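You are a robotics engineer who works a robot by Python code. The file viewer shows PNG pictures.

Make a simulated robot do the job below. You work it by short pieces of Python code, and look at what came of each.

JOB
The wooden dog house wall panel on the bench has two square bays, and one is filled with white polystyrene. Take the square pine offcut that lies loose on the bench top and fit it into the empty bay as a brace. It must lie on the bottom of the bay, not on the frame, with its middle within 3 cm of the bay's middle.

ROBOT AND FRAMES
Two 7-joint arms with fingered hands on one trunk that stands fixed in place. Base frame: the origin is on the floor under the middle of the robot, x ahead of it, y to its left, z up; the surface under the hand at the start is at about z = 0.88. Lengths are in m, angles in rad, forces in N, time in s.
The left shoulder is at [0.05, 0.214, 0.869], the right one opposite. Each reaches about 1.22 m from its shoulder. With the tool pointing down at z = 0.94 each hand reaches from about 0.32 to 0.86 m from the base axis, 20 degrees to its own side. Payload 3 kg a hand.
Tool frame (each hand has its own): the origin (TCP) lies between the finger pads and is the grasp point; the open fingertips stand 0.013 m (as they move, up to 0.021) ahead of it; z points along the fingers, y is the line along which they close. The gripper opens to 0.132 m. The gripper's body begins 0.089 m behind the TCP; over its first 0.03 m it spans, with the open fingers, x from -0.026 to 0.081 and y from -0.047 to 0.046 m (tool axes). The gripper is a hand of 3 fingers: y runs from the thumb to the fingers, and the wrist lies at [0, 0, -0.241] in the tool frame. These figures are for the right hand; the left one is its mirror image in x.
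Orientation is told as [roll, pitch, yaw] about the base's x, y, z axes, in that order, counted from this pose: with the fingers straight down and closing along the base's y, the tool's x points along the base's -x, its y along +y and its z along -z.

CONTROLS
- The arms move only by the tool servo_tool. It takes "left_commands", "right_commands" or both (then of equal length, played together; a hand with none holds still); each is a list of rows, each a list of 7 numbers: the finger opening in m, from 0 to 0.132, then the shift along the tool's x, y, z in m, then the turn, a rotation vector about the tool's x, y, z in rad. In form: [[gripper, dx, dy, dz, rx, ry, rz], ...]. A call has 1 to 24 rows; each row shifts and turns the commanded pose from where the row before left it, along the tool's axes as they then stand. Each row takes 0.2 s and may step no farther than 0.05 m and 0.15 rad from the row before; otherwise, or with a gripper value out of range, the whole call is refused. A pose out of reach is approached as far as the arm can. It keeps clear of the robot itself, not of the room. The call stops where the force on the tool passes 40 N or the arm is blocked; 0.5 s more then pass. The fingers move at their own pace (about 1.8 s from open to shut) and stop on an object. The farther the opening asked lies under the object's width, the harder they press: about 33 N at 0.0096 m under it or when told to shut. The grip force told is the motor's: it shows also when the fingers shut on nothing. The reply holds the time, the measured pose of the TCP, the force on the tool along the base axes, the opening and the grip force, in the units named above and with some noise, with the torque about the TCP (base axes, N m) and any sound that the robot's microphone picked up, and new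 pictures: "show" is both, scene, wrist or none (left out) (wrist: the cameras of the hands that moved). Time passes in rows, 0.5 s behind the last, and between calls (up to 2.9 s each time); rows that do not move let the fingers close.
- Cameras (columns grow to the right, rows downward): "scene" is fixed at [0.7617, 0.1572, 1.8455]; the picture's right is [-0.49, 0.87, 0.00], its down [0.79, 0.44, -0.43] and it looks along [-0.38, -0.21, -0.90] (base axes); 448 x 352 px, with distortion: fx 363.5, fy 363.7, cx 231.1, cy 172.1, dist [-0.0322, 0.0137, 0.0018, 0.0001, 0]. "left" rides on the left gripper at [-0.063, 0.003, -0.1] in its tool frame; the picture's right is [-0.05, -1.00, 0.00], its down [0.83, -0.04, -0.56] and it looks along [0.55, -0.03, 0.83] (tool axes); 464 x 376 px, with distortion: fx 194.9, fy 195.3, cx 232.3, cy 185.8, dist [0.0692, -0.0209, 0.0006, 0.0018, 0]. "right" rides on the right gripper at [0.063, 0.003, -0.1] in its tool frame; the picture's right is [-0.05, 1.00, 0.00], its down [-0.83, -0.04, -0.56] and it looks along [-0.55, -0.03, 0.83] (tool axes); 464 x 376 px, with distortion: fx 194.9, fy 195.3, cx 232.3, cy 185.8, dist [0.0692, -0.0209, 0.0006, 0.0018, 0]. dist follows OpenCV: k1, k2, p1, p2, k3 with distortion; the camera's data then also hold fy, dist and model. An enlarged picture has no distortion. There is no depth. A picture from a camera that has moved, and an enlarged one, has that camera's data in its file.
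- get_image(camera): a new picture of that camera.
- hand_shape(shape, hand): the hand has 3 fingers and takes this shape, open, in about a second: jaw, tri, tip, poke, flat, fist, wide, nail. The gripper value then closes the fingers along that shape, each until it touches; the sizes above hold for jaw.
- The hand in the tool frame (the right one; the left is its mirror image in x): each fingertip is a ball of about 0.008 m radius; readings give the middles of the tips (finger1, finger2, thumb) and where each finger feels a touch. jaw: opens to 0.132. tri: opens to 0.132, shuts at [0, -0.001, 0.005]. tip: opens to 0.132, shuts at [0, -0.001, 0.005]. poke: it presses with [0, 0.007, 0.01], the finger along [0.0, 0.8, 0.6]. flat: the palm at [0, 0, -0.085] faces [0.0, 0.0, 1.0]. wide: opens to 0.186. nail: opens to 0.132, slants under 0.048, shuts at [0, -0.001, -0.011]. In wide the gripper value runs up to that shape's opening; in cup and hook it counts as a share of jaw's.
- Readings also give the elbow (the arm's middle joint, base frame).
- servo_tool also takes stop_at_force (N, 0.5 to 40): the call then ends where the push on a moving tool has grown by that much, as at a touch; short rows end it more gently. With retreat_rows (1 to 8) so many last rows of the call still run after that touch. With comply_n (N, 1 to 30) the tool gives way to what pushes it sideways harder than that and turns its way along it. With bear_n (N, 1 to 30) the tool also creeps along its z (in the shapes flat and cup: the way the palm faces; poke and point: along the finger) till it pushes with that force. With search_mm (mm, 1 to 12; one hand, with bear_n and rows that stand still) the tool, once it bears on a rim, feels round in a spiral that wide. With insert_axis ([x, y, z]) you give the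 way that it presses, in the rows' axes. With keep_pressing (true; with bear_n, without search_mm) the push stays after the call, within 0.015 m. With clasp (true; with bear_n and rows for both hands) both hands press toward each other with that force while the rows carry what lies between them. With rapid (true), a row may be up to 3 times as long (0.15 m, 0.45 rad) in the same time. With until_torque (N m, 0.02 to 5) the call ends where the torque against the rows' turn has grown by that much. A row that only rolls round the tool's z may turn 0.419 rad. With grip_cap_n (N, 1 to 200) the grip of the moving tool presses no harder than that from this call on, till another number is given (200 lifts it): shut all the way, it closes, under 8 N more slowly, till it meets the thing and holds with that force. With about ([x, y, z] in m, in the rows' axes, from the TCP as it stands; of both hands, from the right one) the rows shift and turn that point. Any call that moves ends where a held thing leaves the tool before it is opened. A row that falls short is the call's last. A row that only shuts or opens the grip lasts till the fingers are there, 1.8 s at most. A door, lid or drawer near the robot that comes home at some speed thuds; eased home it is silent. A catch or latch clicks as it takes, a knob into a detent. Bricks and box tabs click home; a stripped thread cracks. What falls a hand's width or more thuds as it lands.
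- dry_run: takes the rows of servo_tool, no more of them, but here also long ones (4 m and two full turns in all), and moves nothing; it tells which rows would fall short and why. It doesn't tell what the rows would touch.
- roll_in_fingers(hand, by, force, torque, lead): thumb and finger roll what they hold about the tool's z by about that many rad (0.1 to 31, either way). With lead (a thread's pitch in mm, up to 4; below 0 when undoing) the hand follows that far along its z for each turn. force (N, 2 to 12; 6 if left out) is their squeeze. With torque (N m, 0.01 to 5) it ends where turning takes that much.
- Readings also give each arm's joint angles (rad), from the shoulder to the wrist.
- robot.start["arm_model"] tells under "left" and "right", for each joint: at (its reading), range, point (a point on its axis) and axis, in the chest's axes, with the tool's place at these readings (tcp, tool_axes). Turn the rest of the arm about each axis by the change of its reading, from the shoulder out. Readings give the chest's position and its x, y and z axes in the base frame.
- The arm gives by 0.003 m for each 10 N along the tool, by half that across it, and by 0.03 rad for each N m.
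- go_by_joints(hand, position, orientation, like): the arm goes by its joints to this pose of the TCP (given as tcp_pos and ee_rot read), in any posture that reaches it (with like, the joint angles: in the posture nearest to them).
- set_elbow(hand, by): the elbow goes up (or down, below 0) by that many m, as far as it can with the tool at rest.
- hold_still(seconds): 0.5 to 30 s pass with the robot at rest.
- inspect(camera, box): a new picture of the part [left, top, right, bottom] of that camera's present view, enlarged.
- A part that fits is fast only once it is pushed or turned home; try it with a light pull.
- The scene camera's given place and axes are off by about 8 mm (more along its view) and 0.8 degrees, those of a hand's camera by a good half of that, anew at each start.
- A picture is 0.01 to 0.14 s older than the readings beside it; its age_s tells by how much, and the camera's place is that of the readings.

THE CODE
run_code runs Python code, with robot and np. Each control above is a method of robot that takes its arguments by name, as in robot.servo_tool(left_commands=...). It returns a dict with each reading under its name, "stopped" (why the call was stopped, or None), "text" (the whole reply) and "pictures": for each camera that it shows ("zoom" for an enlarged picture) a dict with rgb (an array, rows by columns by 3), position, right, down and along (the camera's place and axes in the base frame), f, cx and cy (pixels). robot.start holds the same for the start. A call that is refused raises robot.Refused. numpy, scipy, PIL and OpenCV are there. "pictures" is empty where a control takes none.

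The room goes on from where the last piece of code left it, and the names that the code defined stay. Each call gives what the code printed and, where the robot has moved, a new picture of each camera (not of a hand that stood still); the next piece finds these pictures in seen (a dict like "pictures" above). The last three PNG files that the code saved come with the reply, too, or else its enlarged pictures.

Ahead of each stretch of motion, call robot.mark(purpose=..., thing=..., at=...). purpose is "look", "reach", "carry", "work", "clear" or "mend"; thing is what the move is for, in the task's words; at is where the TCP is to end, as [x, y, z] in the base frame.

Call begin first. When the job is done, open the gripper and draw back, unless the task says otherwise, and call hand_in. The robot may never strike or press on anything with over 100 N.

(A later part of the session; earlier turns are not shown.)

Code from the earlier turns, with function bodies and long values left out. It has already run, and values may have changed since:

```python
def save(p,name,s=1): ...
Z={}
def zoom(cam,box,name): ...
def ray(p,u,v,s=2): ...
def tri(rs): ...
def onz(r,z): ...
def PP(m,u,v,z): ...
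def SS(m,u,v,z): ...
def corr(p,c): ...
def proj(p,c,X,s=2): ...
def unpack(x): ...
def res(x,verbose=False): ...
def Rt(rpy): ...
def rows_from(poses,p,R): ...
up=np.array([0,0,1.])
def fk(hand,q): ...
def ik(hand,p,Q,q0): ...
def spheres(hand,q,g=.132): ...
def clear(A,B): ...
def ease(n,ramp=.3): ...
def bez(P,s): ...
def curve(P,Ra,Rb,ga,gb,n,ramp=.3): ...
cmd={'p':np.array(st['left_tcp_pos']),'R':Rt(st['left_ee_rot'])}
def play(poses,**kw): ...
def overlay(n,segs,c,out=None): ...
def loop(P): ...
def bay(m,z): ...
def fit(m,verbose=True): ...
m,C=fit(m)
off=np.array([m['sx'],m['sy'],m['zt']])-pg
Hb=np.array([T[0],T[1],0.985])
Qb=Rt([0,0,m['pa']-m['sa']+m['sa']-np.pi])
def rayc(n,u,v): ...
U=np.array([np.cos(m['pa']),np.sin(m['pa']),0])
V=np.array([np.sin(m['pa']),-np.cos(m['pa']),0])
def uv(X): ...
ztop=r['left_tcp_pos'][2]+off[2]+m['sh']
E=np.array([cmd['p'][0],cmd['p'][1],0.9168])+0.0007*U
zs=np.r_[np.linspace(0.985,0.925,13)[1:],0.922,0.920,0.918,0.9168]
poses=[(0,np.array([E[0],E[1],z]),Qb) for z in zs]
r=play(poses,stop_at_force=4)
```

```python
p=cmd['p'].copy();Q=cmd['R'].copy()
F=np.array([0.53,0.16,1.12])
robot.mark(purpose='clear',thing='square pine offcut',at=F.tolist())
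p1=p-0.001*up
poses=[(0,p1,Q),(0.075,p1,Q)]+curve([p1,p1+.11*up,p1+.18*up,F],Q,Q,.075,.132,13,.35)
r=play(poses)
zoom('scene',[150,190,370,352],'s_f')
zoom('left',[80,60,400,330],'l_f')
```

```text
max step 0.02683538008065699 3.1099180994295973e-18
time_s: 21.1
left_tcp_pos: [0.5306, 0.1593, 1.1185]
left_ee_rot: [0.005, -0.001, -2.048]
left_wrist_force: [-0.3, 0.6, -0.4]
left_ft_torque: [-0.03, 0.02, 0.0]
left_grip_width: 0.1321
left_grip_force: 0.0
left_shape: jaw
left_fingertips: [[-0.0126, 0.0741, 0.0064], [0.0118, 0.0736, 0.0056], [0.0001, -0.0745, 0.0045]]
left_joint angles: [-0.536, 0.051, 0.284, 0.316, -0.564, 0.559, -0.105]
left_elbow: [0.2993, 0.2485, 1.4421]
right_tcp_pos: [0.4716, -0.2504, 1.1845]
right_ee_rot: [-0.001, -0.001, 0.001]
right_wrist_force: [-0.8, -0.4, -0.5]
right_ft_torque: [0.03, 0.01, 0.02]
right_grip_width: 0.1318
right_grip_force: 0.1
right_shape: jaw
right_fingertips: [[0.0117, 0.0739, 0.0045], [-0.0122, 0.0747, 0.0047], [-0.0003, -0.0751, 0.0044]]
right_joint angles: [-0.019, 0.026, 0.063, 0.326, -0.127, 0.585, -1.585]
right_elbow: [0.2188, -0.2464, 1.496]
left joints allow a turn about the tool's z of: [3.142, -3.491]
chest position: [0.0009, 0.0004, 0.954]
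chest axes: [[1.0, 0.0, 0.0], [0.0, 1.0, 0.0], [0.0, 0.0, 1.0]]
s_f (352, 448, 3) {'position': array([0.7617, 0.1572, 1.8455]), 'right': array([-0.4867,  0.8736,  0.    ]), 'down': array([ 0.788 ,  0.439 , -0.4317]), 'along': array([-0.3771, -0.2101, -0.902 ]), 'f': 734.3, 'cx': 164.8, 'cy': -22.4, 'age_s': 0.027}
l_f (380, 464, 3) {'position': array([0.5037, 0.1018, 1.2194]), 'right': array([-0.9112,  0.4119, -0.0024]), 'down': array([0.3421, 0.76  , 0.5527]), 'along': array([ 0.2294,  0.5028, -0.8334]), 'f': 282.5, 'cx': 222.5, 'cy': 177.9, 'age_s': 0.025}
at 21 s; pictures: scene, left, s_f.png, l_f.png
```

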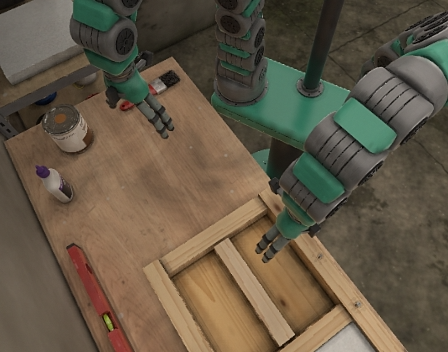

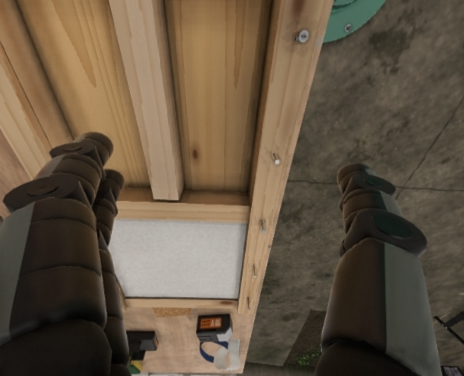

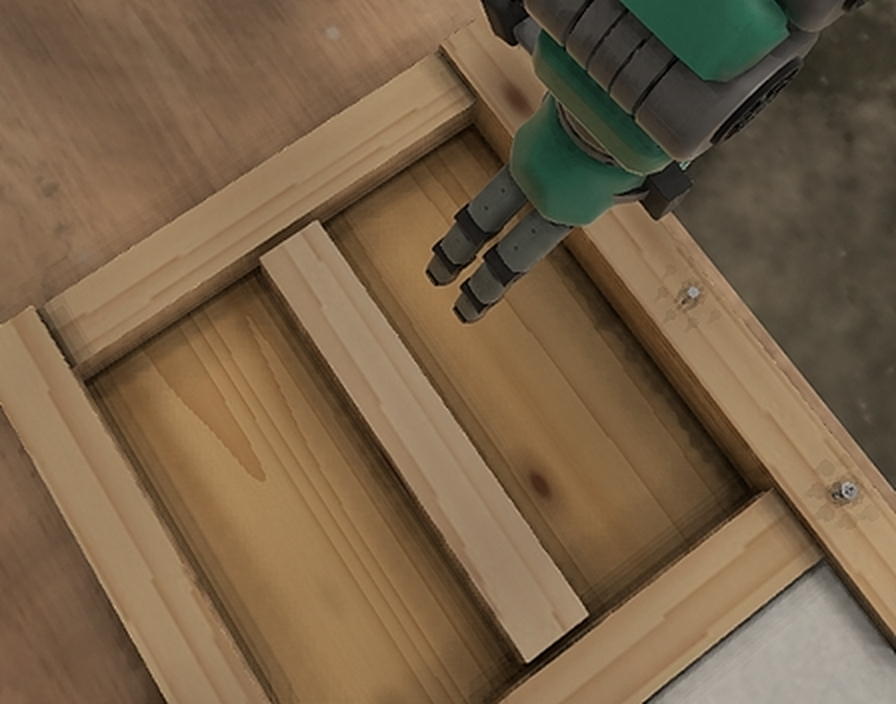

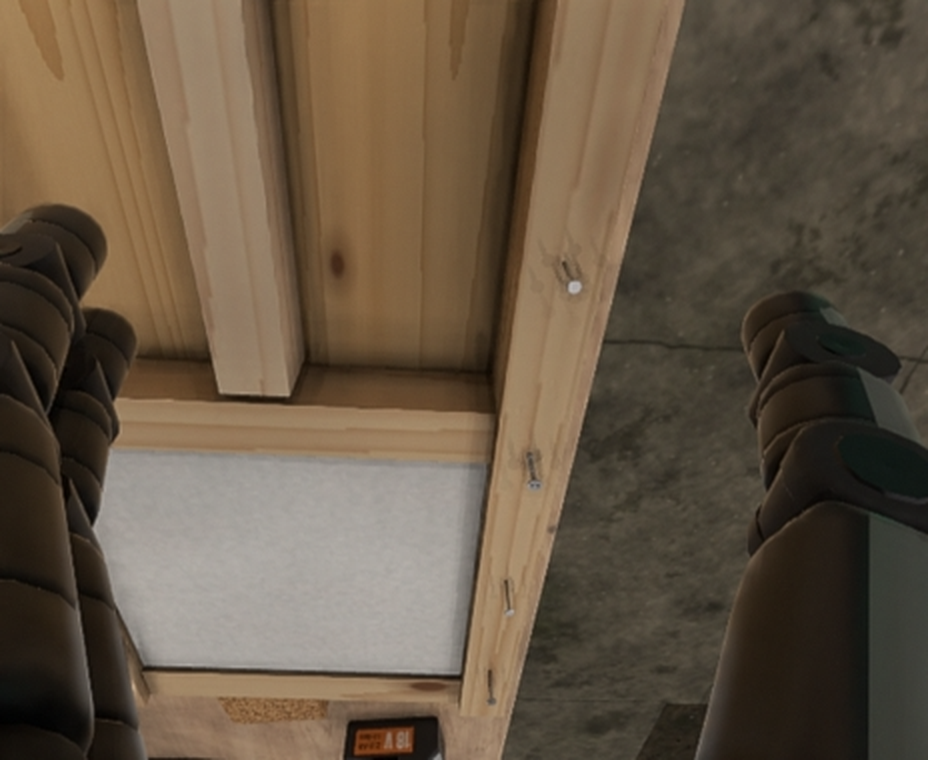

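```python
P=np.array([uv(onz(rayc('s_f',u,v),m['zf']+m['sh'])) for u,v in [(260,259),(318,220),(590,616),(526,662)]])
print(P,'middle off by',P.mean(0)[:2]-[m['Lu']/2,m['Lv']/2])
print([uv(tri([rayc('l_f',*a),rayc('s_f',*b)])[0]) for a,b in [((219,393),(526,662)),((290,397),(590,616))]],'expected top',m['zf']+m['sh'])
```

```text
[[0.0071 0.1765 0.9361]
 [0.0068 0.1321 0.9361]
 [0.2858 0.1321 0.9361]
 [0.2843 0.1767 0.9361]] middle off by [-0.0003  0.0001]
[array([0.2846, 0.1763, 0.9366]), array([0.2859, 0.1319, 0.9361])] expected top 0.9360890961206649
at 21 s; pictures: none, as the robot has not moved
```

Request:
hand_in()

```text
Handed in.
```

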